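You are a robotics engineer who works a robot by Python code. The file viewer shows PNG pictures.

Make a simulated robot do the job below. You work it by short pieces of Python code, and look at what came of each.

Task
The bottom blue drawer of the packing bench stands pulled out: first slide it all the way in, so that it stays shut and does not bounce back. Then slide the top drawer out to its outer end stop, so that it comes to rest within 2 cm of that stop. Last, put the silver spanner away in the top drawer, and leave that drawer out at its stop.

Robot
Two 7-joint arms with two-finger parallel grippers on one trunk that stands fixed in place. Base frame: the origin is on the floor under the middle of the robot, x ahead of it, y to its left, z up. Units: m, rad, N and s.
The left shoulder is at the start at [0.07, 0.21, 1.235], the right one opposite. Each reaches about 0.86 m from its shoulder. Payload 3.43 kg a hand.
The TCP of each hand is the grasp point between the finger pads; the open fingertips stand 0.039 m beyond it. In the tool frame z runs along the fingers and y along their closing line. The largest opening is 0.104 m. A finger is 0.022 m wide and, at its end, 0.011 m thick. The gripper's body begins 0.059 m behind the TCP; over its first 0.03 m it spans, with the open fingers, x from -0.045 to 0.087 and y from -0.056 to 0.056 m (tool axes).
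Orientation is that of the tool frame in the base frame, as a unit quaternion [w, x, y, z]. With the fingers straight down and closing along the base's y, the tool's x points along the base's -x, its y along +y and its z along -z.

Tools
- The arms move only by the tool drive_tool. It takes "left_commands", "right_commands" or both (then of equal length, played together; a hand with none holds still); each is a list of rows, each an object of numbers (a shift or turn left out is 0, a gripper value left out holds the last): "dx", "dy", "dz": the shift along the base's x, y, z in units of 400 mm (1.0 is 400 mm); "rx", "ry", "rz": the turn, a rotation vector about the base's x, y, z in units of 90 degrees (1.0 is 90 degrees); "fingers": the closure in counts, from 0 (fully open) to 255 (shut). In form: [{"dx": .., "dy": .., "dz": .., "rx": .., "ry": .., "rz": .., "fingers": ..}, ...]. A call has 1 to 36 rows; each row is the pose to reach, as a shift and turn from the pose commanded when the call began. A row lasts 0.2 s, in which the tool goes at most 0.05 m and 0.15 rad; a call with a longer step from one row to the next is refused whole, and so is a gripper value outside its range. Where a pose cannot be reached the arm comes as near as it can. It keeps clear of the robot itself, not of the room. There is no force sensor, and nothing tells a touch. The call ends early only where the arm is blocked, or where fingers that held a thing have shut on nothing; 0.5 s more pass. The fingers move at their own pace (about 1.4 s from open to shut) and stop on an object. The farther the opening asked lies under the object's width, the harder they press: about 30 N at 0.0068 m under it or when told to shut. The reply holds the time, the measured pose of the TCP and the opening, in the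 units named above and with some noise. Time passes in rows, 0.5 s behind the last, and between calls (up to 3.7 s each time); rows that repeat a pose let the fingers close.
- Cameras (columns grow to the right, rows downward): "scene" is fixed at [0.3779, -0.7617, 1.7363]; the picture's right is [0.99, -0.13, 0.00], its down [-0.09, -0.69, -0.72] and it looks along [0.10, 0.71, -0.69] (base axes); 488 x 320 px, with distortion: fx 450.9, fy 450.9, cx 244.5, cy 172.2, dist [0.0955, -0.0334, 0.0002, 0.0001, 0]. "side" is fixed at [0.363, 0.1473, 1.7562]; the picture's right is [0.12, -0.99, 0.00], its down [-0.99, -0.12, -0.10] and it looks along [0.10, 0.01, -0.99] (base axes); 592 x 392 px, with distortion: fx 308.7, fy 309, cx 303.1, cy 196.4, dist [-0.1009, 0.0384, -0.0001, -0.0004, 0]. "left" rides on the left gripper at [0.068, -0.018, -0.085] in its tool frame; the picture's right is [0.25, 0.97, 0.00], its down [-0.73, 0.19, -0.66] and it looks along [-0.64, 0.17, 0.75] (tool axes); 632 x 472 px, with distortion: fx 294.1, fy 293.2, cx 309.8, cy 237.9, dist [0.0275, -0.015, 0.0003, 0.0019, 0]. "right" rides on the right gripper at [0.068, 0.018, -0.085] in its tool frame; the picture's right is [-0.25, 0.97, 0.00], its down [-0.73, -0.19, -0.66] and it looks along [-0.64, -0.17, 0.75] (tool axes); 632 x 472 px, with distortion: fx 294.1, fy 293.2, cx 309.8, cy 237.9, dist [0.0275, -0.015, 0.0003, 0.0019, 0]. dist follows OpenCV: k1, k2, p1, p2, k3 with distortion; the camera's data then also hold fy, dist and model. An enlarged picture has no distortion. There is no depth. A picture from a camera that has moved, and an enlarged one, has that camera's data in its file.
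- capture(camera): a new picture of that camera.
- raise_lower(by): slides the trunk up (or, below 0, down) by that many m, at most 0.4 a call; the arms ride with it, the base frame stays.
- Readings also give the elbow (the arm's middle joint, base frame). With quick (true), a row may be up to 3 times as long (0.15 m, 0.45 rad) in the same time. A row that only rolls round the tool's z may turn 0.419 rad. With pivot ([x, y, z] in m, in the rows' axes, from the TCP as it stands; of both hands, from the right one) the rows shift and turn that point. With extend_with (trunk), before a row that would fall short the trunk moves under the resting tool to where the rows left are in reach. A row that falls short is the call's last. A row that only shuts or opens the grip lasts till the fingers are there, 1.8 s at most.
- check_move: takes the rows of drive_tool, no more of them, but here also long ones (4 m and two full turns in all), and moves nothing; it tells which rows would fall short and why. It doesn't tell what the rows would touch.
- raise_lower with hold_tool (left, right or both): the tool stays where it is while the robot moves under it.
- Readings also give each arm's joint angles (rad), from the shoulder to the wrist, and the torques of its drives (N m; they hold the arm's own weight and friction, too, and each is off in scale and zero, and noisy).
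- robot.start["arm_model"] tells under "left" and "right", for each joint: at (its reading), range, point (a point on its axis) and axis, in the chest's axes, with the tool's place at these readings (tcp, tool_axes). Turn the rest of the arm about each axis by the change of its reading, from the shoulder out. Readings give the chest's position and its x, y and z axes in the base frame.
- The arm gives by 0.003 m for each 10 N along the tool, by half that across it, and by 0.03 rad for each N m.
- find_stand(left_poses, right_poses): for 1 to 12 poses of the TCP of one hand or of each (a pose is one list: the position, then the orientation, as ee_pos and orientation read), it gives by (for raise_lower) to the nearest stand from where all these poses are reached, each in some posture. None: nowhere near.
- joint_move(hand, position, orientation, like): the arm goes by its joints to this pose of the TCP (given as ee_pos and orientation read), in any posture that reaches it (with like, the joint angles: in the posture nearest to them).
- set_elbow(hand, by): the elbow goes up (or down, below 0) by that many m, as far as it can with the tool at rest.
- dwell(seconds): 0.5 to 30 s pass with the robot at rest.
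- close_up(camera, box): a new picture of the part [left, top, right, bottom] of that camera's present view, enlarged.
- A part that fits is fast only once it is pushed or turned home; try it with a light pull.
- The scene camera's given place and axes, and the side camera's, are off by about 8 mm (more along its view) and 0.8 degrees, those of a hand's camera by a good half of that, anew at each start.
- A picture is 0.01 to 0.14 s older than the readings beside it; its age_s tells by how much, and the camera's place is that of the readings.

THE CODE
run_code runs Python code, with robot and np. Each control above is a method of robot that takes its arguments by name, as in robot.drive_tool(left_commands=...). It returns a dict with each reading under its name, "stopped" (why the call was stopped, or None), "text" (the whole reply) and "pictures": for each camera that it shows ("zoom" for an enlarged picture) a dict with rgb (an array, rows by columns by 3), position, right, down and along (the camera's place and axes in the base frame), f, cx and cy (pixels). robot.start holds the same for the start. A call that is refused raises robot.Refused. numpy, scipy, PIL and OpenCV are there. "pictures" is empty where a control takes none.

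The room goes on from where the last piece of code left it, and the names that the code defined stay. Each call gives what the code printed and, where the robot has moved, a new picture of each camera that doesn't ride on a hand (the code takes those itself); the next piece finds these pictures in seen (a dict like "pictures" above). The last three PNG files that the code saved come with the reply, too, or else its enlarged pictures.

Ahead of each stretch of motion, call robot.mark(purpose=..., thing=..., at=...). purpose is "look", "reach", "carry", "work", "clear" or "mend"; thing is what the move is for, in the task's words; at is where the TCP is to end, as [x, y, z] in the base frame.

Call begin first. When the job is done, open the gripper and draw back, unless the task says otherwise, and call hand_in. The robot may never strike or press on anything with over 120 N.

Request:
begin()

```text
The code runs in /workdir/runs/start0.
time_s: 0.0
left_ee_pos: [0.4695, 0.4009, 1.1924]
left_orientation: [-0.001, 0.0, 1.0, -0.001]
left_gripper_width: 0.1042
left_joint angles: [-0.457, 2.47, 0.424, 1.648, -1.253, 0.756, 2.182]
left_joint torques: [10.44, 14.25, 6.96, -5.94, -0.14, 0.2, -0.25]
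left_elbow: [0.2216, 0.4211, 1.4802]
right_ee_pos: [0.4402, -0.0677, 1.039]
right_orientation: [0.0, 0.0, 1.0, -0.001]
right_gripper_width: 0.104
right_joint angles: [2.077, 0.276, -1.984, 2.016, -1.124, 0.323, -2.998]
right_joint torques: [15.23, -0.69, 6.23, -2.16, 0.22, 0.15, 0.2]
right_elbow: [0.3821, -0.2766, 1.3947]
trunk travel left (down, up): [-0.73, 0.21]
chest position: [0.0055, 0.0019, 1.2345]
chest axes: [[1.0, -0.0002, -0.0038], [0.0002, 1.0, -0.0012], [0.0038, 0.0012, 1.0]]
at 0 s; pictures: scene, side
```

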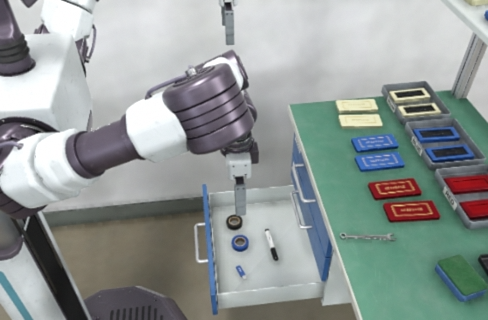

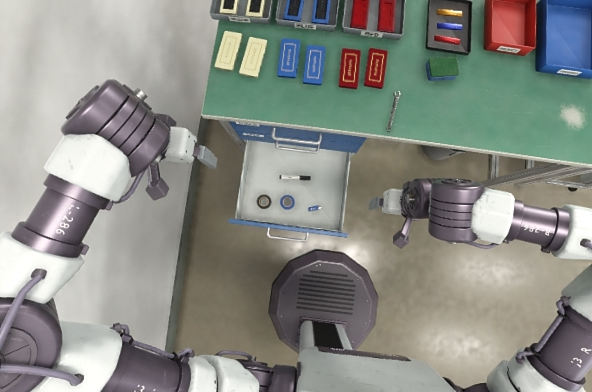

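```python
from PIL import Image
import cv2, json
s=robot.start
print(s.keys())
print(s['text'])
print(s['arm_model'])
for k,p in s['pictures'].items():
    print(k,{a:b for a,b in p.items() if a!='rgb'})
a=robot.close_up(camera='side',box=[200,90,380,260])
b=robot.close_up(camera='scene',box=[180,130,400,320])
c=robot.capture(camera='right')
print({a:b for a,b in a['pictures']['zoom'].items() if a!='rgb'})
Image.fromarray(a['pictures']['zoom']['rgb']).save('a.png')
Image.fromarray(b['pictures']['zoom']['rgb']).save('b.png')
Image.fromarray(c['pictures']['right']['rgb']).save('c.png')
```

```text
dict_keys(['stopped', 'text', 'time_s', 'left_ee_pos', 'left_orientation', 'left_gripper_width', 'left_joint angles', 'left_joint torques', 'left_elbow', 'right_ee_pos', 'right_orientation', 'right_gripper_width', 'right_joint angles', 'right_joint torques', 'right_elbow', 'trunk travel left (down, up)', 'chest position', 'chest axes', 'pictures', 'arm_model'])
time_s: 0.0
left_ee_pos: [0.4695, 0.4009, 1.1924]
left_orientation: [-0.001, 0.0, 1.0, -0.001]
left_gripper_width: 0.1042
left_joint angles: [-0.457, 2.47, 0.424, 1.648, -1.253, 0.756, 2.182]
left_joint torques: [10.44, 14.25, 6.96, -5.94, -0.14, 0.2, -0.25]
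left_elbow: [0.2216, 0.4211, 1.4802]
right_ee_pos: [0.4402, -0.0677, 1.039]
right_orientation: [0.0, 0.0, 1.0, -0.001]
right_gripper_width: 0.104
right_joint angles: [2.077, 0.276, -1.984, 2.016, -1.124, 0.323, -2.998]
right_joint torques: [15.23, -0.69, 6.23, -2.16, 0.22, 0.15, 0.2]
right_elbow: [0.3821, -0.2766, 1.3947]
trunk travel left (down, up): [-0.73, 0.21]
chest position: [0.0055, 0.0019, 1.2345]
chest axes: [[1.0, -0.0002, -0.0038], [0.0002, 1.0, -0.0012], [0.0038, 0.0012, 1.0]]
{'left': {'at': [-0.4578, 2.46929, 0.42446, 1.64724, -1.25227, 0.75503, 2.18114], 'range': [[-1.15192, 2.96706], [-0.40143, 2.56563], [-2.56563, 2.56563], [0.03491, 2.51327], [-1.46608, 1.46608], [-2.00713, 2.00713], [-3.00197, 3.00197]], 'point': [[0.0653, 0.1373, 0.0007], [0.0653, 0.208, 0.0008], [0.1019, 0.2743, 0.0758], [0.2154, 0.4191, 0.2456], [0.4293, 0.3549, 0.2168], [0.4594, 0.3975, 0.1619], [0.4598, 0.3976, 0.1069]], 'axis': [[0.0, -1.0, -0.0012], [0.8987, 0.0005, -0.4385], [-0.3431, -0.6219, -0.704], [0.1213, 0.7138, -0.6897], [-0.4132, -0.5955, -0.689], [-0.8191, 0.5736, -0.0044], [-0.0065, -0.0016, 1.0]], 'slides': [False, False, False, False, False, False, False], 'tcp': [0.4607, 0.3978, -0.0376], 'tool_axes': [[-1.0, 0.0006, -0.0065], [0.0006, 1.0, 0.0016], [0.0065, 0.0016, -1.0]]}, 'right': {'at': [2.07607, 0.27524, -1.98444, 2.01638, -1.12382, 0.32376, -2.999], 'range': [[-1.15192, 2.96706], [-0.40143, 2.56563], [-2.56563, 2.56563], [0.03491, 2.51327], [-1.46608, 1.46608], [-2.00713, 2.00713], [-3.00197, 3.00197]], 'point': [[0.0653, -0.1404, 0.0003], [0.0653, -0.211, 0.0002], [0.1548, -0.2401, 0.0502], [0.3762, -0.2811, 0.1598], [0.407, -0.0733, 0.0785], [0.4313, -0.0698, 0.0069], [0.4317, -0.0697, -0.0481]], 'axis': [[0.0, -1.0, -0.0012], [0.4874, 0.0011, -0.8732], [0.8403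, -0.2724, 0.4687], [-0.3509, 0.3857, 0.8533], [0.9363, 0.1341, 0.3245], [-0.142, 0.9899, 0.0006], [0.0066, 0.0015, -1.0]], 'slides': [False, False, False, False, False, False, False], 'tcp': [0.4326, -0.0695, -0.1926], 'tool_axes': [[-1.0, 0.0002, -0.0066], [0.0002, 1.0, 0.0015], [0.0066, 0.0015, -1.0]]}}
scene {'position': array([ 0.3779, -0.7617,  1.7363]), 'right': array([ 0.991 , -0.1339,  0.    ]), 'down': array([-0.0928, -0.6865, -0.7212]), 'along': array([ 0.0966,  0.7147, -0.6928]), 'f': 450.9, 'cx': 244.5, 'cy': 172.2, 'fy': 450.9, 'dist': array([ 0.0955, -0.0334,  0.0002,  0.0001,  0.    ]), 'model': 'radial', 'age_s': 0.028}
right {'position': array([ 0.373 , -0.0485,  1.1232]), 'right': array([ 0.254 ,  0.9672, -0.0014]), 'down': array([ 0.73  , -0.1907,  0.6563]), 'along': array([ 0.6345, -0.1678, -0.7545]), 'f': 294.1, 'cx': 309.8, 'cy': 237.9, 'fy': 293.2, 'dist': array([ 0.0275, -0.015 ,  0.0003,  0.0019,  0.    ]), 'model': 'radial', 'age_s': 0.04}
left {'position': array([0.4014, 0.3838, 1.2777]), 'right': array([-2.532e-01,  9.674e-01, -5.000e-04]), 'down': array([0.7304, 0.1915, 0.6557]), 'along': array([ 0.6344,  0.1657, -0.7551]), 'f': 294.1, 'cx': 309.8, 'cy': 237.9, 'fy': 293.2, 'dist': array([ 0.0275, -0.015 ,  0.0003,  0.0019,  0.    ]), 'model': 'radial', 'age_s': 0.026}
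side {'position': array([0.363 , 0.1473, 1.7562]), 'right': array([ 0.12  , -0.9928,  0.    ]), 'down': array([-0.9874, -0.1194, -0.1037]), 'along': array([ 0.1029,  0.0124, -0.9946]), 'f': 308.7, 'cx': 303.1, 'cy': 196.4, 'fy': 309.0, 'dist': array([-1.009e-01,  3.840e-02, -1.000e-04, -4.000e-04,  0.000e+00]), 'model': 'radial', 'age_s': 0.035}
{'position': array([0.363 , 0.1473, 1.7562]), 'right': array([ 0.12  , -0.9928,  0.    ]), 'down': array([-0.9874, -0.1194, -0.1037]), 'along': array([ 0.1029,  0.0124, -0.9946]), 'f': 699.9, 'cx': 326.5, 'cy': 246.2, 'age_s': 0.035}
at 0 s; pictures: a.png, b.png, c.png
```

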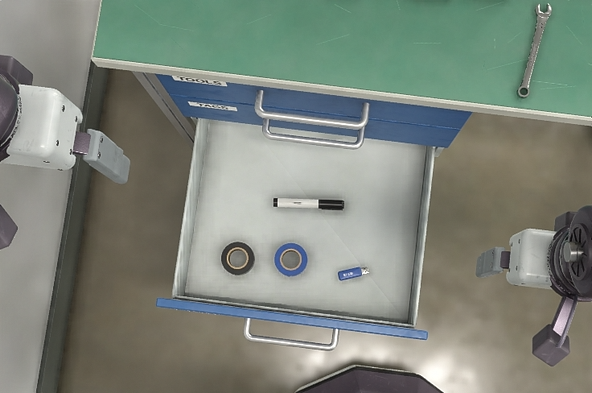

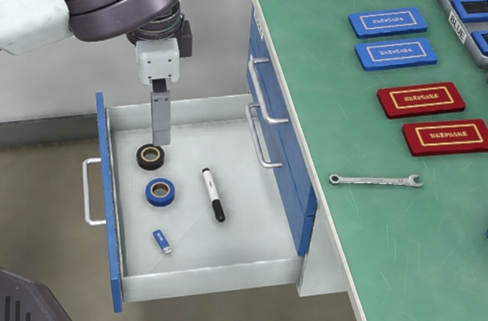

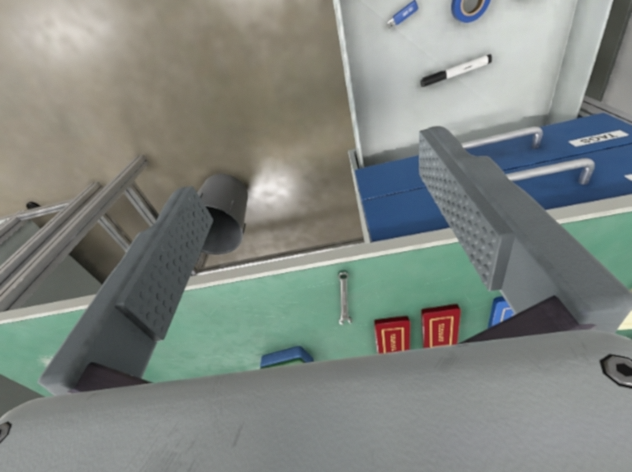

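```python
def ray(p,u,v):
    if 'dist' in p and p.get('dist') is not None:
        K=np.array([[p['f'],0,p['cx']],[0,p.get('fy',p['f']),p['cy']],[0,0,1]])
        x,y=cv2.undistortPoints(np.array([[[u,v]]],float),K,np.array(p['dist'],float))[0,0]
    else:
        x=(u-p['cx'])/p['f']; y=(v-p['cy'])/p.get('fy',p['f'])
    d=np.array(p['along'])+x*np.array(p['right'])+y*np.array(p['down'])
    return np.array(p['position']),d/np.linalg.norm(d)
def tri(*obs):
    A=np.zeros((3,3));b=np.zeros(3);R=[]
    for p,u,v in obs:
        o,d=ray(p,u,v);M=np.eye(3)-np.outer(d,d);A+=M;b+=M@o;R.append((o,M))
    X=np.linalg.solve(A,b)
    return X.round(4),[round(float(np.linalg.norm(M@(X-o))),4) for o,M in R]
def onz(p,u,v,z):
    o,d=ray(p,u,v);return (o+d*(z-o[2])/d[2]).round(4)
def proj(p,X):
    X=np.array(X,float)-np.array(p['position'])
    c=np.array([X@p['right'],X@p['down'],X@p['along']])
    if p.get('dist') is not None:
        K=np.array([[p['f'],0,p['cx']],[0,p.get('fy',p['f']),p['cy']],[0,0,1]])
        return cv2.projectPoints(c[None],np.zeros(3),np.zeros(3),K,np.array(p['dist'],float))[0][0,0]
    return np.array([p['cx']+p['f']*c[0]/c[2],p['cy']+p.get('fy',p['f'])*c[1]/c[2]])
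def zoom(cam,box,name=None):
    p=robot.close_up(camera=cam,box=box)['pictures']['zoom']
    if name: Image.fromarray(p['rgb']).save(name+'.png')
    return p
def cap(cam,name=None):
    p=robot.capture(camera=cam)['pictures'][cam]
    if name: Image.fromarray(p['rgb']).save(name+'.png')
    return p
A0=a['pictures']['zoom'];B0=b['pictures']['zoom'];C0=c['pictures']['right']
L0=cap('left','l')
R1=zoom('right',[420,90,632,250],'r1')
R2=zoom('right',[290,250,400,340],'r2')
```

```text
at 0 s; pictures: l.png, r1.png, r2.png
```

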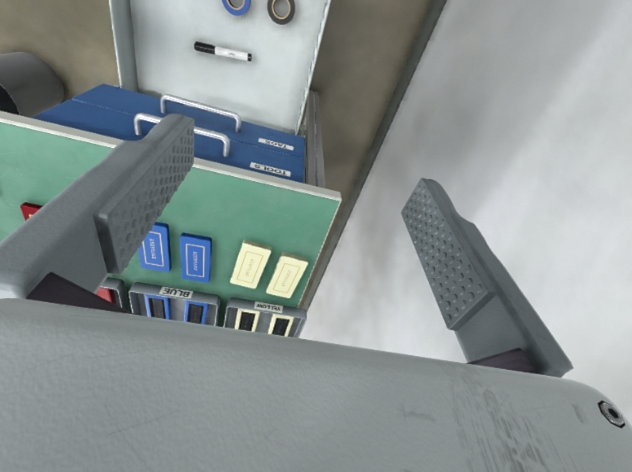

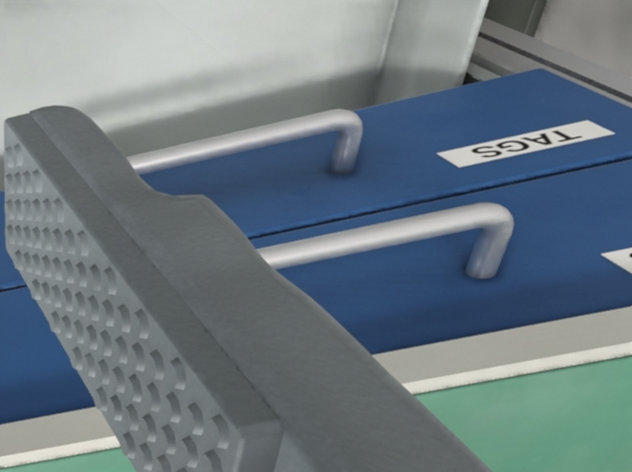

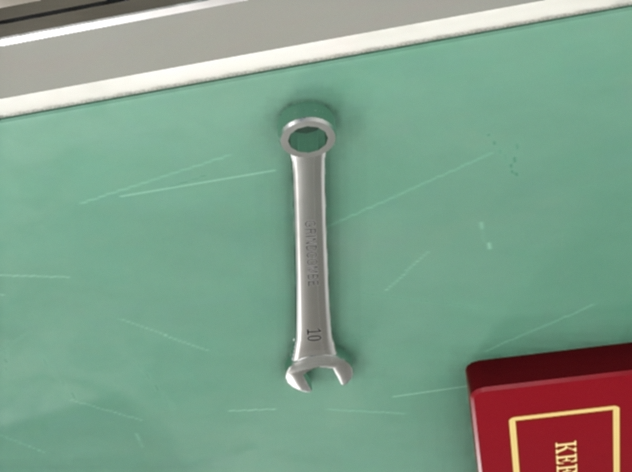

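```python
L1=zoom('left',[110,70,330,215],'l1')
S1=zoom('side',[220,110,380,170],'s1')
C1=zoom('scene',[275,135,345,290],'c1')
```

```text
at 0 s; pictures: l1.png, s1.png, c1.png
```

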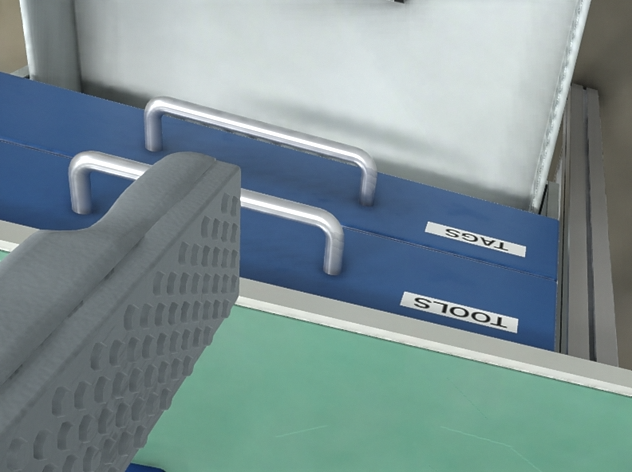

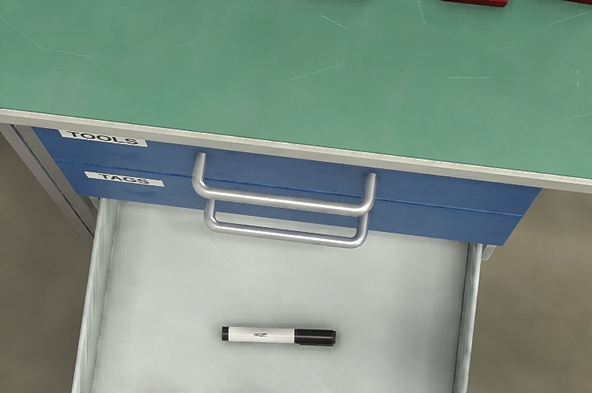

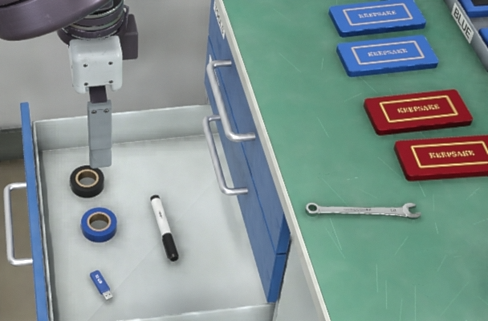

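```python
S2=zoom('side',[220,190,360,260],'s2')
C2=zoom('scene',[170,175,260,320],'c2')
C3=zoom('scene',[325,210,410,265],'c3')
```

```text
at 0 s; pictures: s2.png, c2.png, c3.png
```

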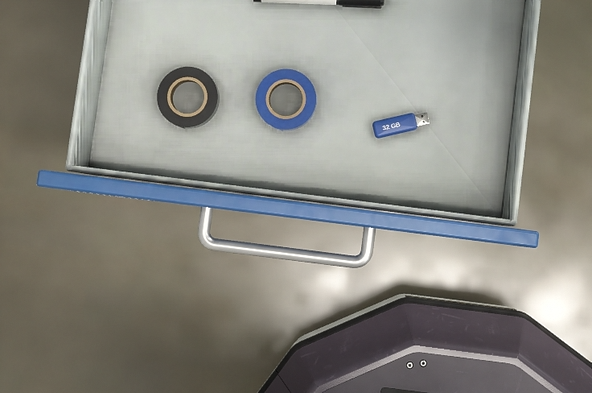

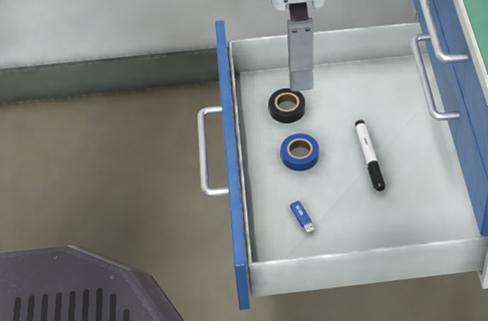

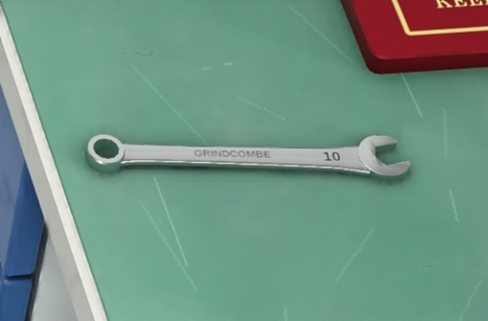

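```python
S3=zoom('side',[360,80,435,140],'s3')
pts={
'topL':[(S1,201,154),(L1,332,272),(R1,481,273),(C1,231,63)],
'topR':[(S1,371,175),(L1,81,210),(C1,254,137)],
'midL':[(L1,366,203),(R1,343,170),(C1,219,118)],
'midR':[(L1,153,148),(C1,246,191)],
'topLc':[(S1,200,190),(L1,333,220),(R1,497,215),(C1,210,66)],
'topRc':[(S1,364,208),(L1,79,161),(C1,232,137)],
'midLc':[(S1,211,224),(L1,366,159),(R1,350,119),(C1,207,120)],
'midRc':[(S1,358,241),(L1,155,105),(C1,226,191)],
'bfL':[(S2,38,178),(C2,220,21)],
'bfR':[(S2,538,239),(C2,241,265)],
'bhL':[(S2,207,242),(C2,202,112)],
'bhR':[(S2,363,260),(C2,206,190)],
'ring':[(R2,308,137),(C3,105,149),(A0,524,92)],
'throat':[(R2,321,368),(C3,376,153),(A0,543,14)],
'blue':[(S2,286,98),(C2,300,148),(C0,471,2)],
'black':[(S2,187,97),(C2,287,102),(L0,281,7)],
'pentip':[(S1,336,338),(C2,381,189),(C0,421,82),(L0,194,45)],
'penend':[(S1,221,333),(C2,359,122),(C0,492,58),(L0,252,57)],
'benchcorner':[(A0,93,57),(L0,341,197),(s['pictures']['scene'],289,104)],
}
for k,v in pts.items(): print(k,*tri(*v))
```

```text
topL [0.7025 0.2884 0.7239] [0.0088, 0.005, 0.0037, 0.0128]
topR [0.6999 0.1252 0.7247] [0.0076, 0.0051, 0.0123]
midL [0.7021 0.2889 0.5999] [0.0054, 0.0025, 0.0045]
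midR [0.7043 0.1252 0.601 ] [0.0091, 0.0091]
topLc [0.6673 0.2855 0.7238] [0.0083, 0.007, 0.0038, 0.0137]
topRc [0.6669 0.1282 0.7262] [0.0075, 0.006, 0.0131]
midLc [0.6693 0.2856 0.5991] [0.0095, 0.007, 0.003, 0.0163]
midRc [0.6679 0.1291 0.6014] [0.0084, 0.0062, 0.0145]
bfL [0.3727 0.4478 0.5196] [0.0156, 0.0156]
bfR [ 0.3703 -0.0299  0.5326] [0.0133, 0.0133]
bhL [0.3303 0.2836 0.4838] [0.0153, 0.0153]
bhR [0.3296 0.1304 0.4871] [0.0134, 0.0134]
ring [ 0.7123 -0.0852  0.8238] [0.0002, 0.0089, 0.0088]
throat [ 0.8283 -0.1024  0.8231] [0.0008, 0.0091, 0.0098]
blue [0.4806 0.2272 0.4323] [0.0122, 0.0157, 0.0042]
black [0.4688 0.3305 0.4285] [0.0113, 0.0184, 0.0072]
pentip [0.5944 0.1393 0.4214] [0.01, 0.0181, 0.0014, 0.0067]
penend [0.5846 0.2786 0.419 ] [0.0103, 0.0169, 0.0011, 0.0073]
benchcorner [0.6974 0.5224 0.7971] [0.0069, 0.0076, 0.0144]
at 0 s; pictures: s3.png
```

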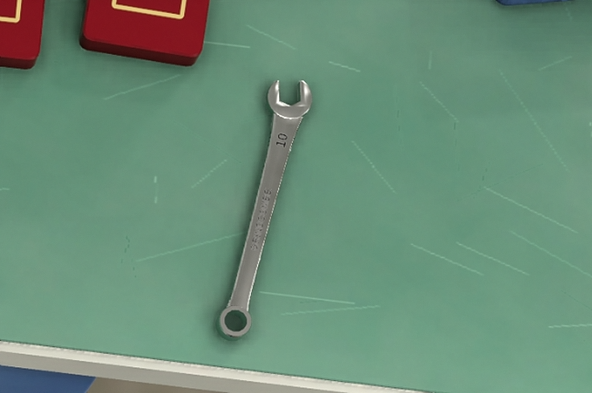

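```python
from scipy.spatial.transform import Rotation as Rot
def q2R(q): return Rot.from_quat([q[1],q[2],q[3],q[0]]).as_matrix()
def R2q(R):
    q=Rot.from_matrix(R).as_quat(); return [float(q[3]),float(q[0]),float(q[1]),float(q[2])]
def tipc(r,h):
    P=np.array(r[h+'_ee_pos']);R=q2R(r[h+'_orientation']);w=r[h+'_gripper_width']/2
    return [P+R@np.array([x,sy*(w+t),0.039]) for sy in(-1,1) for t in(0,0.011) for x in(-.011,.011)]
def draw(p,Xs,name,col=(255,0,0)):
    im=p['rgb'].copy()
    for X in Xs:
        u,v=proj(p,X)
        if abs(u)<5000 and abs(v)<5000: cv2.circle(im,(int(round(u)),int(round(v))),2,col,-1)
    Image.fromarray(im).save(name+'.png')
F1=zoom('scene',[205,165,275,220]);draw(F1,tipc(s,'right'),'f1')
F2=zoom('scene',[190,0,270,54]);draw(F2,tipc(s,'left'),'f2')
F3=zoom('side',[345,175,440,235]);draw(F3,tipc(s,'right'),'f3')
F4=zoom('side',[150,120,245,180])
for p,h in((F1,'right'),(F2,'left'),(F3,'right'),(F4,'left')): print([proj(p,X).round(0).tolist() for X in tipc(s,h)])
```

```text
[[234.0, 267.0], [175.0, 273.0], [238.0, 289.0], [179.0, 296.0], [202.0, 72.0], [147.0, 78.0], [199.0, 53.0], [144.0, 59.0]]
[[224.0, 236.0], [175.0, 239.0], [227.0, 248.0], [177.0, 251.0], [201.0, 130.0], [154.0, 133.0], [198.0, 119.0], [152.0, 122.0]]
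[[425.0, 200.0], [421.0, 254.0], [453.0, 204.0], [448.0, 257.0], [170.0, 170.0], [165.0, 223.0], [143.0, 166.0], [138.0, 220.0]]
[[382.0, 247.0], [372.0, 312.0], [415.0, 251.0], [405.0, 315.0], [74.0, 210.0], [63.0, 275.0], [42.0, 207.0], [30.0, 271.0]]
at 0 s; pictures: f1.png, f2.png, f3.png
```

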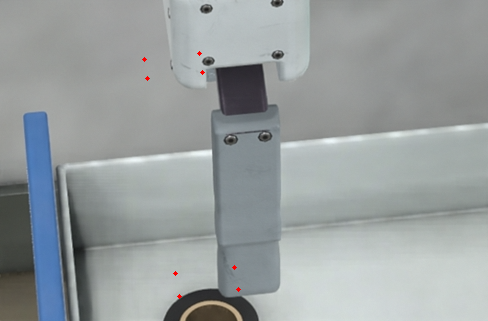

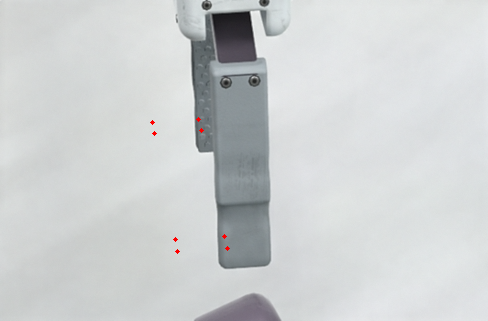

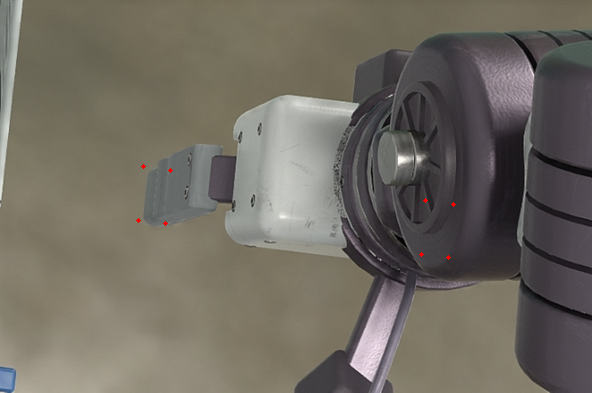

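```python
draw(F4,tipc(s,'left'),'f4');draw(C0,tipc(s,'right'),'f5');draw(L0,tipc(s,'left'),'f6')
```

```text
at 0 s; pictures: f4.png, f5.png, f6.png
```

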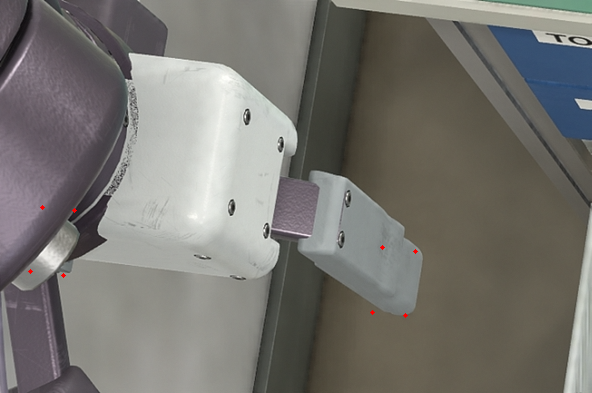

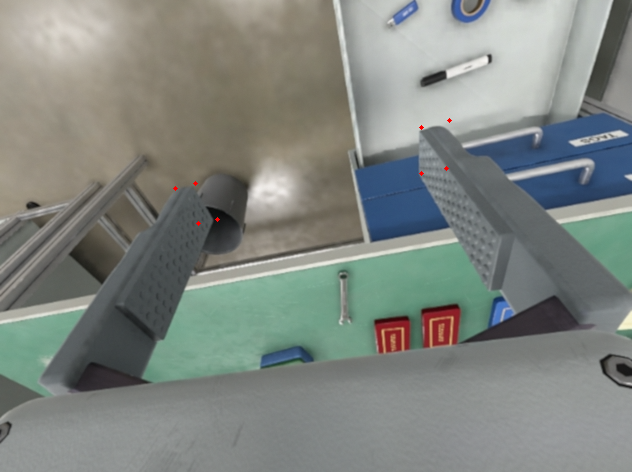

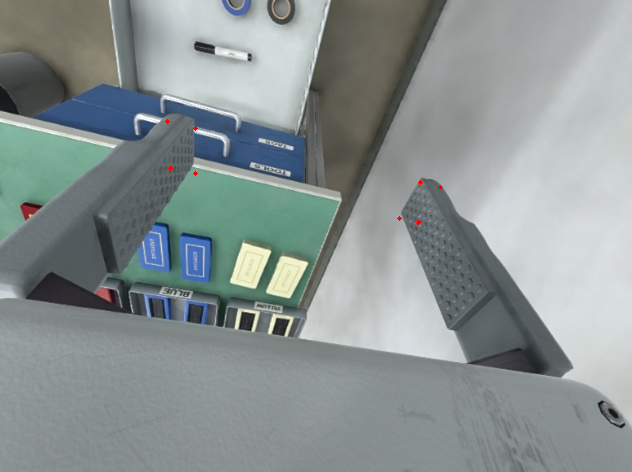

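```python
from scipy.optimize import least_squares
CAMS=['scene','side','left','right']
def tag(cam,*ps):
    for p in ps: p['cam']=cam
SC0=s['pictures']['scene'];SD0=s['pictures']['side']
tag('scene',B0,C1,C2,C3,F1,F2,SC0);tag('side',A0,S1,S2,S3,F3,F4,SD0);tag('left',L0,L1);tag('right',C0,R1,R2)
def zoom(cam,box,name=None):
    p=robot.close_up(camera=cam,box=box)['pictures']['zoom'];p['cam']=cam
    if name: Image.fromarray(p['rgb']).save(name+'.png')
    return p
def cap(cam,name=None):
    p=robot.capture(camera=cam)['pictures'][cam];p['cam']=cam
    if name: Image.fromarray(p['rgb']).save(name+'.png')
    return p
CORR={c:np.zeros(6) for c in CAMS}
def cor(p,C=None):
    C=CORR if C is None else C
    c=C[p['cam']];M=np.array([p['right'],p['down'],p['along']]).T
    M2=M@Rot.from_rotvec(c[3:]).as_matrix()
    q=dict(p);q['position']=np.array(p['position'])+M@c[:3];q['right'],q['down'],q['along']=M2.T
    return q
def tp(r,h,x,y,z): return np.array(r[h+'_ee_pos'])+q2R(r[h+'_orientation'])@np.array([x,y,z])
ctrl=[(F1,250,294,tp(s,'right',0,-.061,.038),.0015),(F2,245,267,tp(s,'left',0,-.061,.038),.0015),(F2,196,151,tp(s,'left',.011,.052,.039),.0015),
(F3,145,196,tp(s,'right',0,.062,.036),.0015),(F4,420,283,tp(s,'left',0,-.062,.037),.0015),
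(C0,419,130,tp(s,'right',.0105,.052,.039),.0012),(C0,419,175,tp(s,'right',-.0105,.052,.039),.0012),(C0,193,187,tp(s,'right',.0105,-.052,.039),.0012),(C0,213,221,tp(s,'right',-.0105,-.052,.039),.0012),
(L0,195,120,tp(s,'left',.0105,-.052,.039),.0012),(L0,194,166,tp(s,'left',-.0105,-.052,.039),.0012),(L0,421,179,tp(s,'left',.0105,.052,.039),.0012),(L0,402,213,tp(s,'left',-.0105,.052,.039),.0012)]
pts['ring']=[(R2,308,137),(C3,105,149),(S3,235,320)]
pts['throat']=[(R2,321,367),(C3,376,153),(S3,289,105)]
pts['ten']=[(R2,314,335),(C3,332,156),(S3,282,140)]
pts.pop('benchcorner');pts['blue']=pts['blue'][:2]
def BA(pts,ctrl,cons=None):
    names=list(pts)
    X0=np.concatenate([np.zeros(24)]+[tri(*pts[k])[0] for k in names])
    def res(x):
        C={c:x[6*i:6*i+6] for i,c in enumerate(CAMS)};r=[]
        for c in CAMS:
            k=1 if c in('scene','side') else .55
            r+=list(C[c][:3]/(np.array([.006,.006,.009])*k))+list(C[c][3:]/(np.radians(.6)*k))
        P={k:x[24+3*i:27+3*i] for i,k in enumerate(names)}
        def e(p,u,v,X,sg):
            q=cor(p,C);o,d=ray(q,u,v);w=X-o;w=w-d*(w@d);return list(w/sg)
        for k in names:
            for p,u,v in pts[k]: r+=e(p,u,v,P[k],max(.001,1.2*np.linalg.norm(P[k]-p['position'])/p['f']))
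        for p,u,v,X,sg in ctrl: r+=e(p,u,v,X,sg)
        if cons: r+=cons(P)
        return np.array(r)
    o=least_squares(res,X0,loss='soft_l1');x=o.x
    cov=np.linalg.inv(o.jac.T@o.jac);sd=np.sqrt(np.diag(cov))
    for i,c in enumerate(CAMS): CORR[c]=x[6*i:6*i+6];print(c,(CORR[c][:3]*1000).round(1),np.degrees(CORR[c][3:]).round(2))
    P={k:x[24+3*i:27+3*i] for i,k in enumerate(names)}
    for i,k in enumerate(names): print(k,P[k].round(4),sd[24+3*i:27+3*i].round(4),tri(*[(cor(p),u,v) for p,u,v in pts[k]])[1])
    print('cost',o.cost);return P
def cons(P):
    return [(P[a][2]-P[b][2])/.001 for a,b in(('topL','topR'),('midL','midR'),('topLc','topRc'),('bfL','bfR'),('bhL','bhR'))]+[(P[a][i]-P[b][i])/.001 for a,b in(('topLc','midLc'),('topRc','midRc')) for i in(0,1)]
P=BA(pts,ctrl,cons)
```

```text
scene [ -2.1   0.5 -12.4] [ 0.24 -0.78  0.08]
side [-3.1  3.1 -0.8] [ 0.34  0.06 -0.04]
left [-0.6  2.3  2.6] [ 0.11  0.04 -0.16]
right [ 0.2 -0.9 -0.3] [ 0.14  0.42 -0.11]
topL [0.6938 0.2897 0.734 ] [0.0021 0.0018 0.0032] [0.0003, 0.0005, 0.0, 0.0003]
topR [0.6925 0.1292 0.7341] [0.0021 0.0017 0.0032] [0.0004, 0.0003, 0.0005]
midL [0.6932 0.2898 0.6113] [0.0026 0.0022 0.0043] [0.004, 0.0029, 0.0064]
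midR [0.6926 0.1294 0.6112] [0.0026 0.0021 0.0043] [0.0008, 0.0008]
topLc [0.6593 0.2867 0.7338] [0.0021 0.0019 0.0032] [0.0004, 0.0014, 0.001, 0.0004]
topRc [0.6602 0.1321 0.7341] [0.0021 0.0017 0.0032] [0.0005, 0.0005, 0.0001]
midLc [0.6598 0.2865 0.6115] [0.0022 0.002  0.0042] [0.0003, 0.0008, 0.0005, 0.0014]
midRc [0.6604 0.1324 0.6116] [0.0022 0.0018 0.0043] [0.0002, 0.0002, 0.0001]
bfL [0.3613 0.4467 0.5346] [0.0025 0.0033 0.0052] [0.0007, 0.0007]
bfR [ 0.3613 -0.0269  0.5347] [0.0021 0.0023 0.0052] [0.0005, 0.0005]
bhL [0.3198 0.2852 0.4928] [0.0024 0.0028 0.0056] [0.0006, 0.0006]
bhR [0.3202 0.133  0.4928] [0.0023 0.0024 0.0055] [0.0006, 0.0006]
ring [ 0.7054 -0.0806  0.8281] [0.002  0.0015 0.0024] [0.0003, 0.0003, 0.0004]
throat [ 0.8219 -0.0974  0.8265] [0.0025 0.0017 0.0027] [0.0006, 0.0005, 0.0006]
blue [0.4719 0.2299 0.4442] [0.0025 0.0027 0.0067] [0.0002, 0.0002]
black [0.4614 0.3306 0.4417] [0.0026 0.003  0.0069] [0.0008, 0.0004, 0.0012]
pentip [0.5877 0.142  0.4325] [0.0028 0.0025 0.0065] [0.0004, 0.0011, 0.0011, 0.0002]
penend [0.5766 0.2789 0.433 ] [0.0028 0.0029 0.0069] [0.0006, 0.0008, 0.001, 0.0007]
ten [ 0.8029 -0.0961  0.8264] [0.0024 0.0016 0.0026] [0.0001, 0.0, 0.0]
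cost 15.882592343827703
at 0 s; pictures: none, as the robot has not moved
```

```python
def onx(p,u,v,x):
    o,d=ray(p,u,v);return (o+d*(x-o[0])/d[0]).round(4)
print('bench top edge',onz(cor(S1),100,117,.823),onz(cor(S1),500,166,.823),onz(cor(R2),100,101,.823),onz(cor(C3),60,180,.823))
print('bench outer low edge',onz(cor(S1),300,158,.785),onz(cor(R2),100,27,.785))
print('bar top',onz(cor(S1),280,202,.734),onz(cor(S1),280,196.5,.734),onz(cor(S1),280,208,.734))
print('bar mid',onz(cor(S1),285,236,.6115))
print('bar bottom',onz(cor(S2),285,255,.491))
print('front bottom',onz(cor(S2),288,201,.5346),onz(cor(S2),288,216,.5346))
AM=s['arm_model']
def fk(h,q,allpts=False):
    m=AM[h];R=np.eye(3);t=np.zeros(3);ps=[]
    for i in range(7):
        p=np.array(m['point'][i]);a=np.array(m['axis'][i]);a=a/np.linalg.norm(a)
        ps.append(R@p+t)
        Ri=Rot.from_rotvec(a*(q[i]-m['at'][i])).as_matrix()
        t=t+R@(p-Ri@p);R=R@Ri
    T=R@np.array(m['tcp'])+t;RT=R@np.array(m['tool_axes']).T
    return (T,RT,ps) if allpts else (T,RT)
def ik(h,X,R,q0,chest,w=0.02):
    rg=np.array(AM[h]['range']);mid=rg.mean(1);hw=(rg[:,1]-rg[:,0])/2
    def f(q):
        T,RT=fk(h,q)
        return np.concatenate([(T+chest-X)*10,Rot.from_matrix(RT@R.T).as_rotvec()*2,w*((q-mid)/hw)**3,0.01*(q-q0)])
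    o=least_squares(f,np.clip(q0,rg[:,0]+1e-3,rg[:,1]-1e-3),bounds=(rg[:,0],rg[:,1]))
    return o.x,np.linalg.norm(o.fun[:6]),np.min(hw-abs(o.x-mid))
def Rh(a,sg=1):
    a=np.radians(a);z=np.array([np.sin(a),0,-np.cos(a)]);x=np.array([0,sg,0.]);return np.array([x,np.cross(z,x),z]).T
for a_ in (35,45,55):
    qq=R2q(Rh(a_))
    for nm,ps in (('bottom',[[.28,.21,.53],[.305,.21,.505],[.645,.21,.505]]),('top',[[.645,.21,.75],[.30,.21,.75],[.25,.21,.75]]),('all',[[.28,.21,.53],[.645,.21,.505],[.645,.21,.75],[.27,.21,.75]])):
        r=robot.find_stand(left_poses=[p+qq for p in ps]);print(a_,nm,r['text'])
```

```text
bench top edge [0.6864 0.3681 0.823 ] [0.6848 0.0229 0.823 ] [ 0.6812 -0.1357  0.823 ] [ 0.6828 -0.0906  0.823 ]
bench outer low edge [0.6839 0.1951 0.785 ] [ 0.6886 -0.1382  0.785 ]
bar top [0.6567 0.2108 0.734 ] [0.6619 0.2115 0.734 ] [0.651  0.2101 0.734 ]
bar mid [0.6569 0.2085 0.6115]
bar bottom [0.3162 0.2087 0.491 ]
front bottom [0.368  0.2102 0.5346] [0.354  0.2084 0.5346]
35 bottom by: -0.2
35 top by: 0.0
35 all by: None
45 bottom by: -0.3
45 top by: 0.0
45 all by: None
55 bottom by: -0.3
55 top by: -0.1
55 all by: None
at 0 s; pictures: scene, side
```

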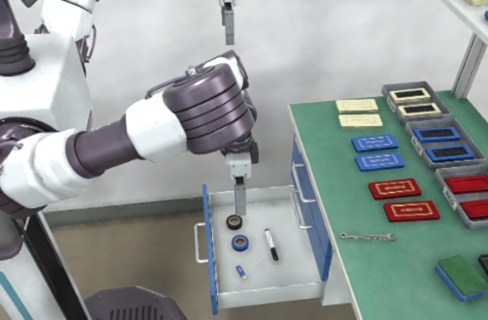

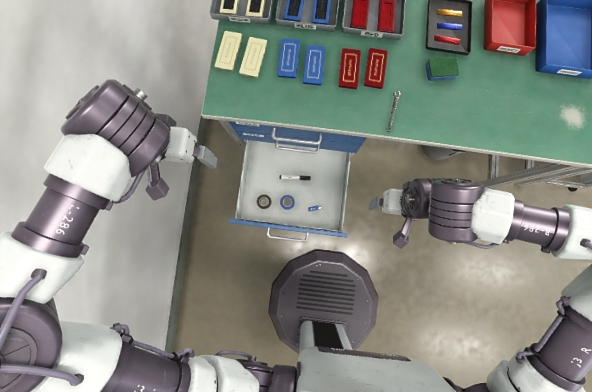

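```python
ch0=np.array(s['chest position']);qL=np.array(s['left_joint angles'])
for sg in (1,-1):
  for a_ in (30,40,50):
    for by in (-.2,-.26,-.32):
        ch=ch0+[0,0,by];q=qL.copy();out=[]
        p0=np.array(s['left_ee_pos'])+[0,0,by];R0=q2R(s['left_orientation']);R1_=Rh(a_,sg)
        p1=np.array([.316,.21,.49])-R1_[:,2]*.08
        rv=Rot.from_matrix(R1_@R0.T).as_rotvec();me=0
        for t in np.linspace(0,1,9)[1:]:
            q,e,m=ik('left',p0+(p1-p0)*t,Rot.from_rotvec(rv*t).as_matrix()@R0,q,ch);me=max(me,e)
        for x in (.26,.316,.43,.55,.657):
            q,e,m=ik('left',np.array([x,.21,.49])-R1_[:,2]*.02,R1_,q,ch);out.append((round(e,3),round(m,2)))
            if x==.316:qq=q.copy();el=fk('left',q,True)[2][3]+ch
        print(sg,a_,by,round(me,3),[(float(a),float(b)) for a,b in out],qq.round(2),el.round(2),q.round(2))
```

```text
1 30 -0.2 0.882 [(0.0, 0.36), (0.0, 0.42), (0.0, 0.62), (0.0, 0.78), (0.0, 0.68)] [-0.28  0.68 -0.82  2.1   0.48 -1.06 -1.  ] [0.01 0.42 0.75] [ 0.55  0.28 -0.49  1.04 -0.42 -0.88 -0.74]
1 30 -0.26 1.034 [(0.002, 0.14), (0.0, 0.21), (0.001, 0.43), (0.0, 0.48), (0.0, 0.54)] [-0.43  0.51 -0.57  2.31  0.6  -1.22 -1.42] [-0.04  0.37  0.68] [ 0.45  0.14 -0.14  1.27 -0.33 -1.17 -1.12]
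1 30 -0.32 0.823 [(0.166, 0.0), (0.0, 0.02), (0.0, 0.27), (0.0, 0.41), (0.0, 0.41)] [-0.51  0.25 -0.15  2.49  0.   -1.44 -1.29] [-0.07  0.29  0.6 ] [ 0.45  0.01  0.    1.45 -0.06 -1.38 -1.51]
1 40 -0.2 0.561 [(0.0, 0.42), (0.0, 0.46), (0.0, 0.63), (0.0, 0.83), (0.0, 0.72)] [-0.42  0.58 -0.74  2.05  0.65 -0.78 -1.24] [-0.03  0.39  0.75] [ 0.45  0.31 -0.56  1.14 -0.17 -0.75 -0.83]
1 40 -0.26 0.85 [(0.0, 0.19), (0.0, 0.24), (0.0, 0.43), (0.0, 0.75), (0.0, 0.7)] [-0.5   0.53 -0.63  2.27  0.72 -0.92 -1.48] [-0.06  0.37  0.69] [ 0.41  0.3  -0.4   1.36 -0.27 -0.95 -0.88]
1 40 -0.32 0.846 [(0.033, 0.0), (0.001, 0.04), (0.001, 0.25), (0.0, 0.55), (0.0, 0.6)] [-0.65  0.09 -0.12  2.47  0.23 -1.11 -1.67] [-0.12  0.24  0.62] [ 0.39  0.2  -0.18  1.52 -0.35 -1.16 -1.01]
1 50 -0.2 0.793 [(0.0, 0.53), (0.0, 0.56), (0.0, 0.69), (0.0, 0.88), (0.0, 0.76)] [-0.43  0.59 -0.86  1.96  0.8  -0.51 -1.24] [-0.04  0.39  0.75] [ 0.4   0.36 -0.72  1.16  0.07 -0.58 -0.83]
1 50 -0.26 0.724 [(0.0, 0.28), (0.0, 0.32), (0.0, 0.47), (0.0, 0.75), (0.0, 0.77)] [-0.55  0.54 -0.68  2.2   0.76 -0.62 -1.44] [-0.07  0.38  0.7 ] [ 0.36  0.37 -0.56  1.39 -0.01 -0.77 -0.91]
1 50 -0.32 0.87 [(0.0, 0.07), (0.0, 0.1), (0.0, 0.27), (0.0, 0.57), (0.0, 0.72)] [-0.69  0.35 -0.41  2.42  0.59 -0.77 -1.64] [-0.12  0.32  0.64] [ 0.32  0.31 -0.36  1.58 -0.11 -0.95 -1.01]
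-1 30 -0.2 0.883 [(0.0, 0.36), (0.0, 0.41), (0.0, 0.62), (0.0, 0.55), (0.0, 0.51)] [-0.39  0.57 -0.62  2.1   0.39 -1.05  2.03] [-0.02  0.39  0.74] [ 0.45  0.11 -0.16  1.06 -0.17 -0.97  1.88]
-1 30 -0.26 0.673 [(0.0, 0.14), (0.0, 0.21), (0.001, 0.41), (0.0, 0.43), (0.0, 0.45)] [-0.52  0.31 -0.32  2.31  0.36 -1.22  1.66] [-0.07  0.31  0.67] [ 0.43  0.05 -0.05  1.28 -0.14 -1.19  1.75]
-1 30 -0.32 0.949 [(0.166, 0.0), (0.0, 0.02), (0.0, 0.27), (0.0, 0.42), (0.0, 0.37)] [-0.52  0.17 -0.1   2.49  0.   -1.44  1.77] [-0.08  0.27  0.6 ] [ 0.46 -0.03  0.    1.45  0.14 -1.38  1.43]
-1 40 -0.2 0.396 [(0.0, 0.43), (0.0, 0.47), (0.0, 0.63), (0.0, 0.67), (0.0, 0.56)] [-0.4   0.61 -0.79  2.05  0.68 -0.79  1.92] [-0.03  0.4   0.75] [ 0.37  0.16 -0.26  1.14 -0.09 -0.78  1.93]
-1 40 -0.26 0.703 [(0.0, 0.19), (0.0, 0.24), (0.0, 0.43), (0.0, 0.61), (0.0, 0.55)] [-0.5   0.53 -0.64  2.27  0.73 -0.92  1.67] [-0.06  0.38  0.69] [ 0.35  0.14 -0.17  1.36 -0.14 -0.99  1.9 ]
-1 40 -0.32 0.726 [(0.032, 0.0), (0.0, 0.04), (0.001, 0.25), (0.0, 0.47), (0.0, 0.49)] [-0.65  0.11 -0.16  2.47  0.29 -1.11  1.45] [-0.12  0.24  0.61] [ 0.36  0.09 -0.07  1.53 -0.17 -1.19  1.82]
-1 50 -0.2 0.139 [(0.0, 0.53), (0.0, 0.55), (0.0, 0.69), (0.0, 0.74), (0.0, 0.6)] [-0.44  0.58 -0.82  1.96  0.78 -0.51  1.89] [-0.04  0.39  0.75] [ 0.31  0.2  -0.37  1.16  0.04 -0.57  1.97]
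-1 50 -0.26 0.336 [(0.0, 0.29), (0.0, 0.32), (0.0, 0.47), (0.0, 0.75), (0.0, 0.62)] [-0.53  0.56 -0.72  2.2   0.79 -0.62  1.7 ] [-0.07  0.38  0.7 ] [ 0.28  0.22 -0.31  1.39 -0.01 -0.77  1.95]
-1 50 -0.32 0.61 [(0.0, 0.07), (0.0, 0.1), (0.0, 0.27), (0.0, 0.57), (0.0, 0.59)] [-0.68  0.37 -0.44  2.42  0.61 -0.77  1.49] [-0.12  0.33  0.64] [ 0.28  0.18 -0.21  1.58 -0.07 -0.96  1.9 ]
at 0 s; pictures: none, as the robot has not moved
```

```python
CMD={h:[np.array(s[h+'_ee_pos']),q2R([0,0,1,0])] for h in('left','right')}
def w2c(w): return float(np.clip(255*(1-w/0.104),0,255))
def rows(h,poses):
    p0,R0=CMD[h];out=[]
    for p,R,f in poses:
        d=(np.array(p)-p0)/.4;r=Rot.from_matrix(R@R0.T).as_rotvec()/(np.pi/2)
        o=dict(dx=float(d[0]),dy=float(d[1]),dz=float(d[2]),rx=float(r[0]),ry=float(r[1]),rz=float(r[2]))
        if f is not None:o['fingers']=float(f)
        out.append(o)
    return out
def ease(n,ramp=.3):
    t=(np.arange(2000)+.5)/2000;v=np.minimum(1,np.minimum(t,1-t)/ramp);v=np.sin(v*np.pi/2)**1.3
    c=np.concatenate([[0],np.cumsum(v)]);c/=c[-1]
    return np.interp(np.arange(1,n+1)/n,np.linspace(0,1,2001),c)
def bez(ps,t):
    ps=[np.array(p,float) for p in ps]
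    while len(ps)>1: ps=[a+(b-a)*t for a,b in zip(ps,ps[1:])]
    return ps[0]
def path(ps,R0,R1,n,f=None,rot=(0,1),ramp=.3):
    T=np.linspace(0,1,300);X=np.array([bez(ps,t) for t in T]);L=np.concatenate([[0],np.cumsum(np.linalg.norm(np.diff(X,axis=0),axis=1))]);L/=L[-1]
    rv=Rot.from_matrix(R1@R0.T).as_rotvec();out=[]
    for u in ease(n,ramp):
        k=np.clip((u-rot[0])/(rot[1]-rot[0]),0,1)
        out.append((bez(ps,np.interp(u,L,T)),Rot.from_rotvec(rv*k).as_matrix()@R0,f))
    return out
def steps(h,poses):
    pp=[(CMD[h][0],CMD[h][1],None)]+poses
    return round(max(np.linalg.norm(b[0]-a[0]) for a,b in zip(pp,pp[1:])),4),round(max(np.linalg.norm(Rot.from_matrix(b[1]@a[1].T).as_rotvec()) for a,b in zip(pp,pp[1:])),3)
def drive(left=None,right=None,show=True,**kw):
    args={}
    if left: args['left_commands']=rows('left',left)
    if right: args['right_commands']=rows('right',right)
    r=robot.drive_tool(**args,**kw)
    for h,ps in(('left',left),('right',right)):
        if ps:
            CMD[h]=[np.array(ps[-1][0]),ps[-1][1]] if r['stopped'] is None else [np.array(r[h+'_ee_pos']),q2R(r[h+'_orientation'])]
            print(h,'cmd',CMD[h][0].round(4),'err mm',((np.array(r[h+'_ee_pos'])-CMD[h][0])*1000).round(1),'rot',Rot.from_matrix(q2R(r[h+'_orientation'])@CMD[h][1].T).as_rotvec().round(3),'w',r[h+'_gripper_width'],'tq',r[h+'_joint torques'])
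    if show or r['stopped']: print(r['stopped'],r['text'])
    return r
for sg in(1,-1):
    RH=Rh(45,sg);bar=np.array([.3162,.209,.491+.2]);pre=bar-RH[:,2]*.085
    ps=path([CMD['left'][0],[.47,.33,.80],pre],CMD['left'][1],RH,22,w2c(.05))
    print(sg,steps('left',ps))
    ex=[(bar-RH[:,2]*.02+[d,0,0],RH,None) for d in(0,.05,.1,.15,.2,.25,.3,.35)]
    print(robot.check_move(left_commands=rows('left',ps+ex))['text'])
```

```text
1 (np.float64(0.0344), np.float64(0.104))
left hand would fall short: row 13, 14, 15, 16, 17, 18, 19, 20, 21, 22, 23, 24, 25, 26, 27, 28, 29, 30 (row 13: joint 1, 2 at its end (1 is at the shoulder); short by 0.024 m and 0.07 rad; another posture of the arm reaches the last pose; with extend_with the robot looks for a place from which the rows are in reach)
-1 (np.float64(0.0344), np.float64(0.104))
left hand would fall short: row 10, 11, 12, 13, 14, 15, 16, 17, 18, 19, 20, 21, 22, 23, 24, 25, 26, 27, 28, 29, 30 (row 10: joint 1, 7 at its end (1 is at the shoulder); short by 0.02 m and 0.07 rad; another posture of the arm reaches the last pose; with extend_with the robot looks for a place from which the rows are in reach)
at 0 s; pictures: scene, side
```

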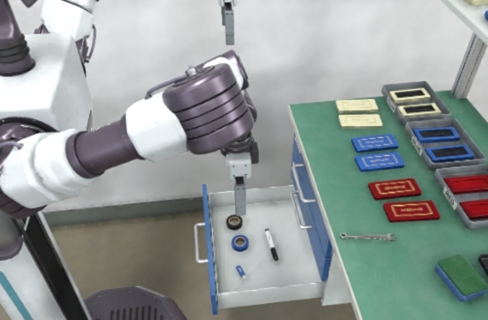

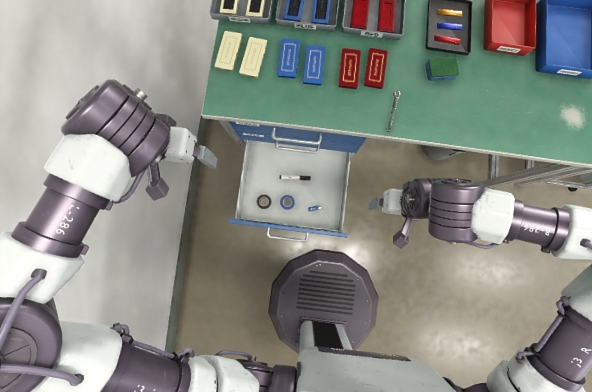

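```python
print('wall',onz(cor(SD0),187,250,0),onz(cor(SD0),178,320,0),onz(cor(SC0),130,218,0))
for sg in(1,-1):
    RH=Rh(45,sg);bar=np.array([.3162,.209,.491+.2]);pre=bar-RH[:,2]*.085
    q1,e,m=ik('left',pre,RH,np.array([-.43,.58,-.8,2.0,.7,-.65,-1.24 if sg==1 else 1.9]),ch0);print(sg,pre,q1.round(2),e,m)
    for t in np.linspace(0,1,9):
        T,RT,pp=fk('left',qL+(q1-qL)*t,True)
        print((T+ch0).round(2),RT[:,2].round(2),'elbow',(pp[3]+ch0).round(2),'wrist',(pp[5]+ch0).round(2))
```

```text
wall [0.1669 0.7921 0.    ] [-0.229   0.7875  0.    ] [-0.0297  0.7944  0.    ]
1 [0.25609592 0.209      0.75110408] [-0.58  0.61 -0.81  2.22  0.9  -0.64 -1.45] 0.00019785788154029564 0.29267289502288785
[0.47 0.4  1.2 ] [ 0.01  0.   -1.  ] elbow [0.22 0.42 1.48] wrist [0.46 0.4  1.4 ]
[0.47 0.44 1.11] [ 0.11 -0.13 -0.99] elbow [0.2  0.48 1.42] wrist [0.44 0.47 1.3 ]
[0.46 0.46 1.01] [ 0.25 -0.27 -0.93] elbow [0.17 0.53 1.36] wrist [0.41 0.51 1.2 ]
[0.44 0.44 0.93] [ 0.41 -0.37 -0.83] elbow [0.13 0.56 1.28] wrist [0.36 0.51 1.1 ]
[0.41 0.4  0.87] [ 0.57 -0.42 -0.71] elbow [0.09 0.56 1.21] wrist [0.3  0.49 1.01]
[0.39 0.36 0.82] [ 0.72 -0.36 -0.59] elbow [0.04 0.55 1.13] wrist [0.24 0.43 0.94]
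[0.35 0.31 0.79] [ 0.81 -0.24 -0.54] elbow [-0.    0.51  1.07] wrist [0.19 0.36 0.9 ]
[0.31 0.27 0.77] [ 0.81 -0.09 -0.58] elbow [-0.04  0.46  1.01] wrist [0.15 0.28 0.89]
[0.26 0.21 0.75] [ 0.71 -0.   -0.71] elbow [-0.08  0.39  0.97] wrist [0.12 0.21 0.89]
-1 [0.25609592 0.209      0.75110408] [-0.58  0.6  -0.81  2.22  0.89 -0.63  1.69] 0.00016744860952429367 0.29269642292510634
[0.47 0.4  1.2 ] [ 0.01  0.   -1.  ] elbow [0.22 0.42 1.48] wrist [0.46 0.4  1.4 ]
[0.47 0.44 1.11] [ 0.11 -0.13 -0.99] elbow [0.2  0.48 1.42] wrist [0.44 0.47 1.3 ]
[0.46 0.46 1.01] [ 0.25 -0.27 -0.93] elbow [0.17 0.53 1.36] wrist [0.41 0.51 1.2 ]
[0.44 0.44 0.93] [ 0.41 -0.38 -0.83] elbow [0.13 0.56 1.28] wrist [0.36 0.51 1.1 ]
[0.41 0.4  0.87] [ 0.57 -0.42 -0.71] elbow [0.09 0.56 1.21] wrist [0.3  0.49 1.01]
[0.39 0.36 0.82] [ 0.72 -0.37 -0.59] elbow [0.04 0.55 1.13] wrist [0.24 0.43 0.94]
[0.35 0.31 0.79] [ 0.81 -0.24 -0.54] elbow [-0.    0.51  1.07] wrist [0.19 0.36 0.9 ]
[0.31 0.27 0.77] [ 0.81 -0.09 -0.58] elbow [-0.04  0.46  1.01] wrist [0.15 0.28 0.89]
[0.26 0.21 0.75] [ 0.71 -0.   -0.71] elbow [-0.08  0.39  0.97] wrist [0.12 0.21 0.89]
at 0 s; pictures: none, as the robot has not moved
```

```python
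RH=Rh(45,-1);zt=RH[:,2];bar=np.array([.3162,.209,.491]);pre=bar-zt*.085+[0,0,.2]
robot.mark(purpose='reach',thing='bottom blue drawer',at=(bar-zt*.021).round(3).tolist())
r=robot.joint_move(hand='left',position=pre.tolist(),orientation=R2q(RH),like=q1.tolist())
print(r['stopped'],r['text'])
if r['stopped'] is None and np.linalg.norm(np.array(r['left_ee_pos'])-pre)<.01:
    r=robot.raise_lower(by=-.2);print(r['stopped'],r['text'])
    H1=cap('left','h1')
```

```text
None time_s: 4.6
left_ee_pos: [0.2557, 0.209, 0.7488]
left_orientation: [-0.269, 0.654, -0.654, 0.271]
left_gripper_width: 0.1042
left_joint angles: [-0.593, 0.595, -0.789, 2.224, 0.88, -0.634, 1.681]
left_joint torques: [-3.59, 6.94, 2.14, 8.25, 0.16, 1.23, -0.32]
left_elbow: [-0.083, 0.3915, 0.969]
right_ee_pos: [0.44, -0.0678, 1.0389]
right_orientation: [0.0, 0.0, 1.0, -0.001]
right_gripper_width: 0.104
right_joint angles: [2.073, 0.272, -1.988, 2.007, -1.124, 0.326, -3.005]
right_joint torques: [15.65, -0.54, 6.21, -2.3, 0.2, 0.17, 0.2]
right_elbow: [0.385, -0.2798, 1.3928]
trunk travel left (down, up): [-0.73, 0.21]
chest position: [0.0032, 0.0008, 1.2345]
chest axes: [[1.0, 0.0, -0.0021], [0.0, 1.0, -0.0007], [0.0021, 0.0007, 1.0]]
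None time_s: 7.4
left_ee_pos: [0.2549, 0.209, 0.5517]
left_orientation: [-0.269, 0.654, -0.654, 0.271]
left_gripper_width: 0.1042
left_joint angles: [-0.595, 0.597, -0.789, 2.231, 0.883, -0.635, 1.676]
left_joint torques: [-3.53, 6.83, 2.44, 8.35, -0.02, 1.29, -0.25]
left_elbow: [-0.0847, 0.3906, 0.7688]
right_ee_pos: [0.4399, -0.0683, 0.8399]
right_orientation: [0.0, 0.0, 1.0, -0.001]
right_gripper_width: 0.104
right_joint angles: [2.075, 0.274, -1.984, 2.007, -1.126, 0.328, -3.005]
right_joint torques: [15.81, -1.3, 5.86, -2.34, 0.24, 0.27, 0.19]
right_elbow: [0.384, -0.2786, 1.1915]
trunk travel left (down, up): [-0.53, 0.41]
chest position: [0.0026, -0.0001, 1.0333]
chest axes: [[1.0, 0.0, -0.002], [0.0, 1.0, -0.0006], [0.002, 0.0006, 1.0]]
at 7 s; pictures: scene, side, h1.png
```

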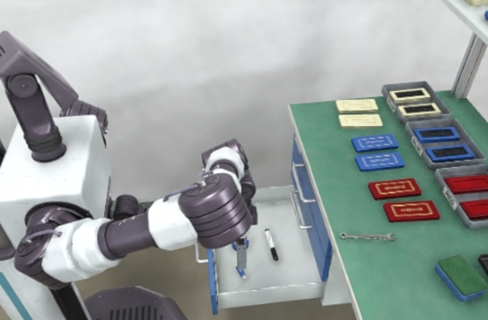

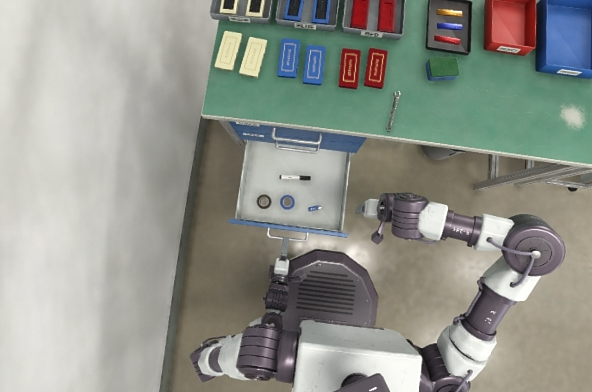

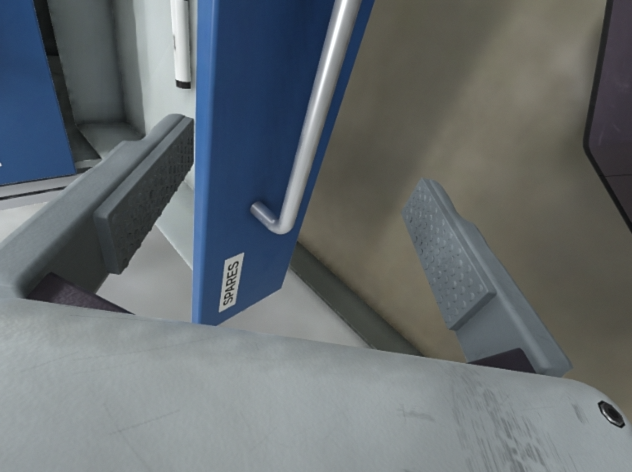

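```python
CMD['left']=[pre-[0,0,.2],RH];CMD['right'][0]=CMD['right'][0]-[0,0,.2]
H2=zoom('left',[190,130,380,280],'h2')
for u,v in((346,4),(318,105),(291,210)): print(onx(cor(H1),u,v,.3162))
print('foot',tri((cor(H1),257,209),(cor(C2),221,109)),onx(cor(H1),257,209,.353))
print('corner',tri((cor(H1),282,226),(cor(S2),207,242),(cor(C2),202,112)))
print('front top edge',onx(cor(H1),214,100,.353),onx(cor(H1),196,100,.369),'bottom corner',onx(cor(H1),282,288,.353))
draw(cor(H1),[[.3162,y,.491] for y in np.arange(.13,.291,.02)]+[[.353,.29,.491]],'h1')
```

```text
[0.3162 0.1489 0.4908]
[0.3162 0.1936 0.4912]
[0.3162 0.2673 0.4897]
foot (array([0.3511, 0.2909, 0.4891]), [0.0005, 0.0005]) [0.353  0.2932 0.4876]
corner (array([0.32  , 0.2856, 0.4909]), [0.0006, 0.0006, 0.0009])
front top edge [0.353  0.2048 0.5319] [0.369  0.2111 0.5332] bottom corner [0.353  0.4464 0.4195]
at 7 s; pictures: h2.png, h1.png
```

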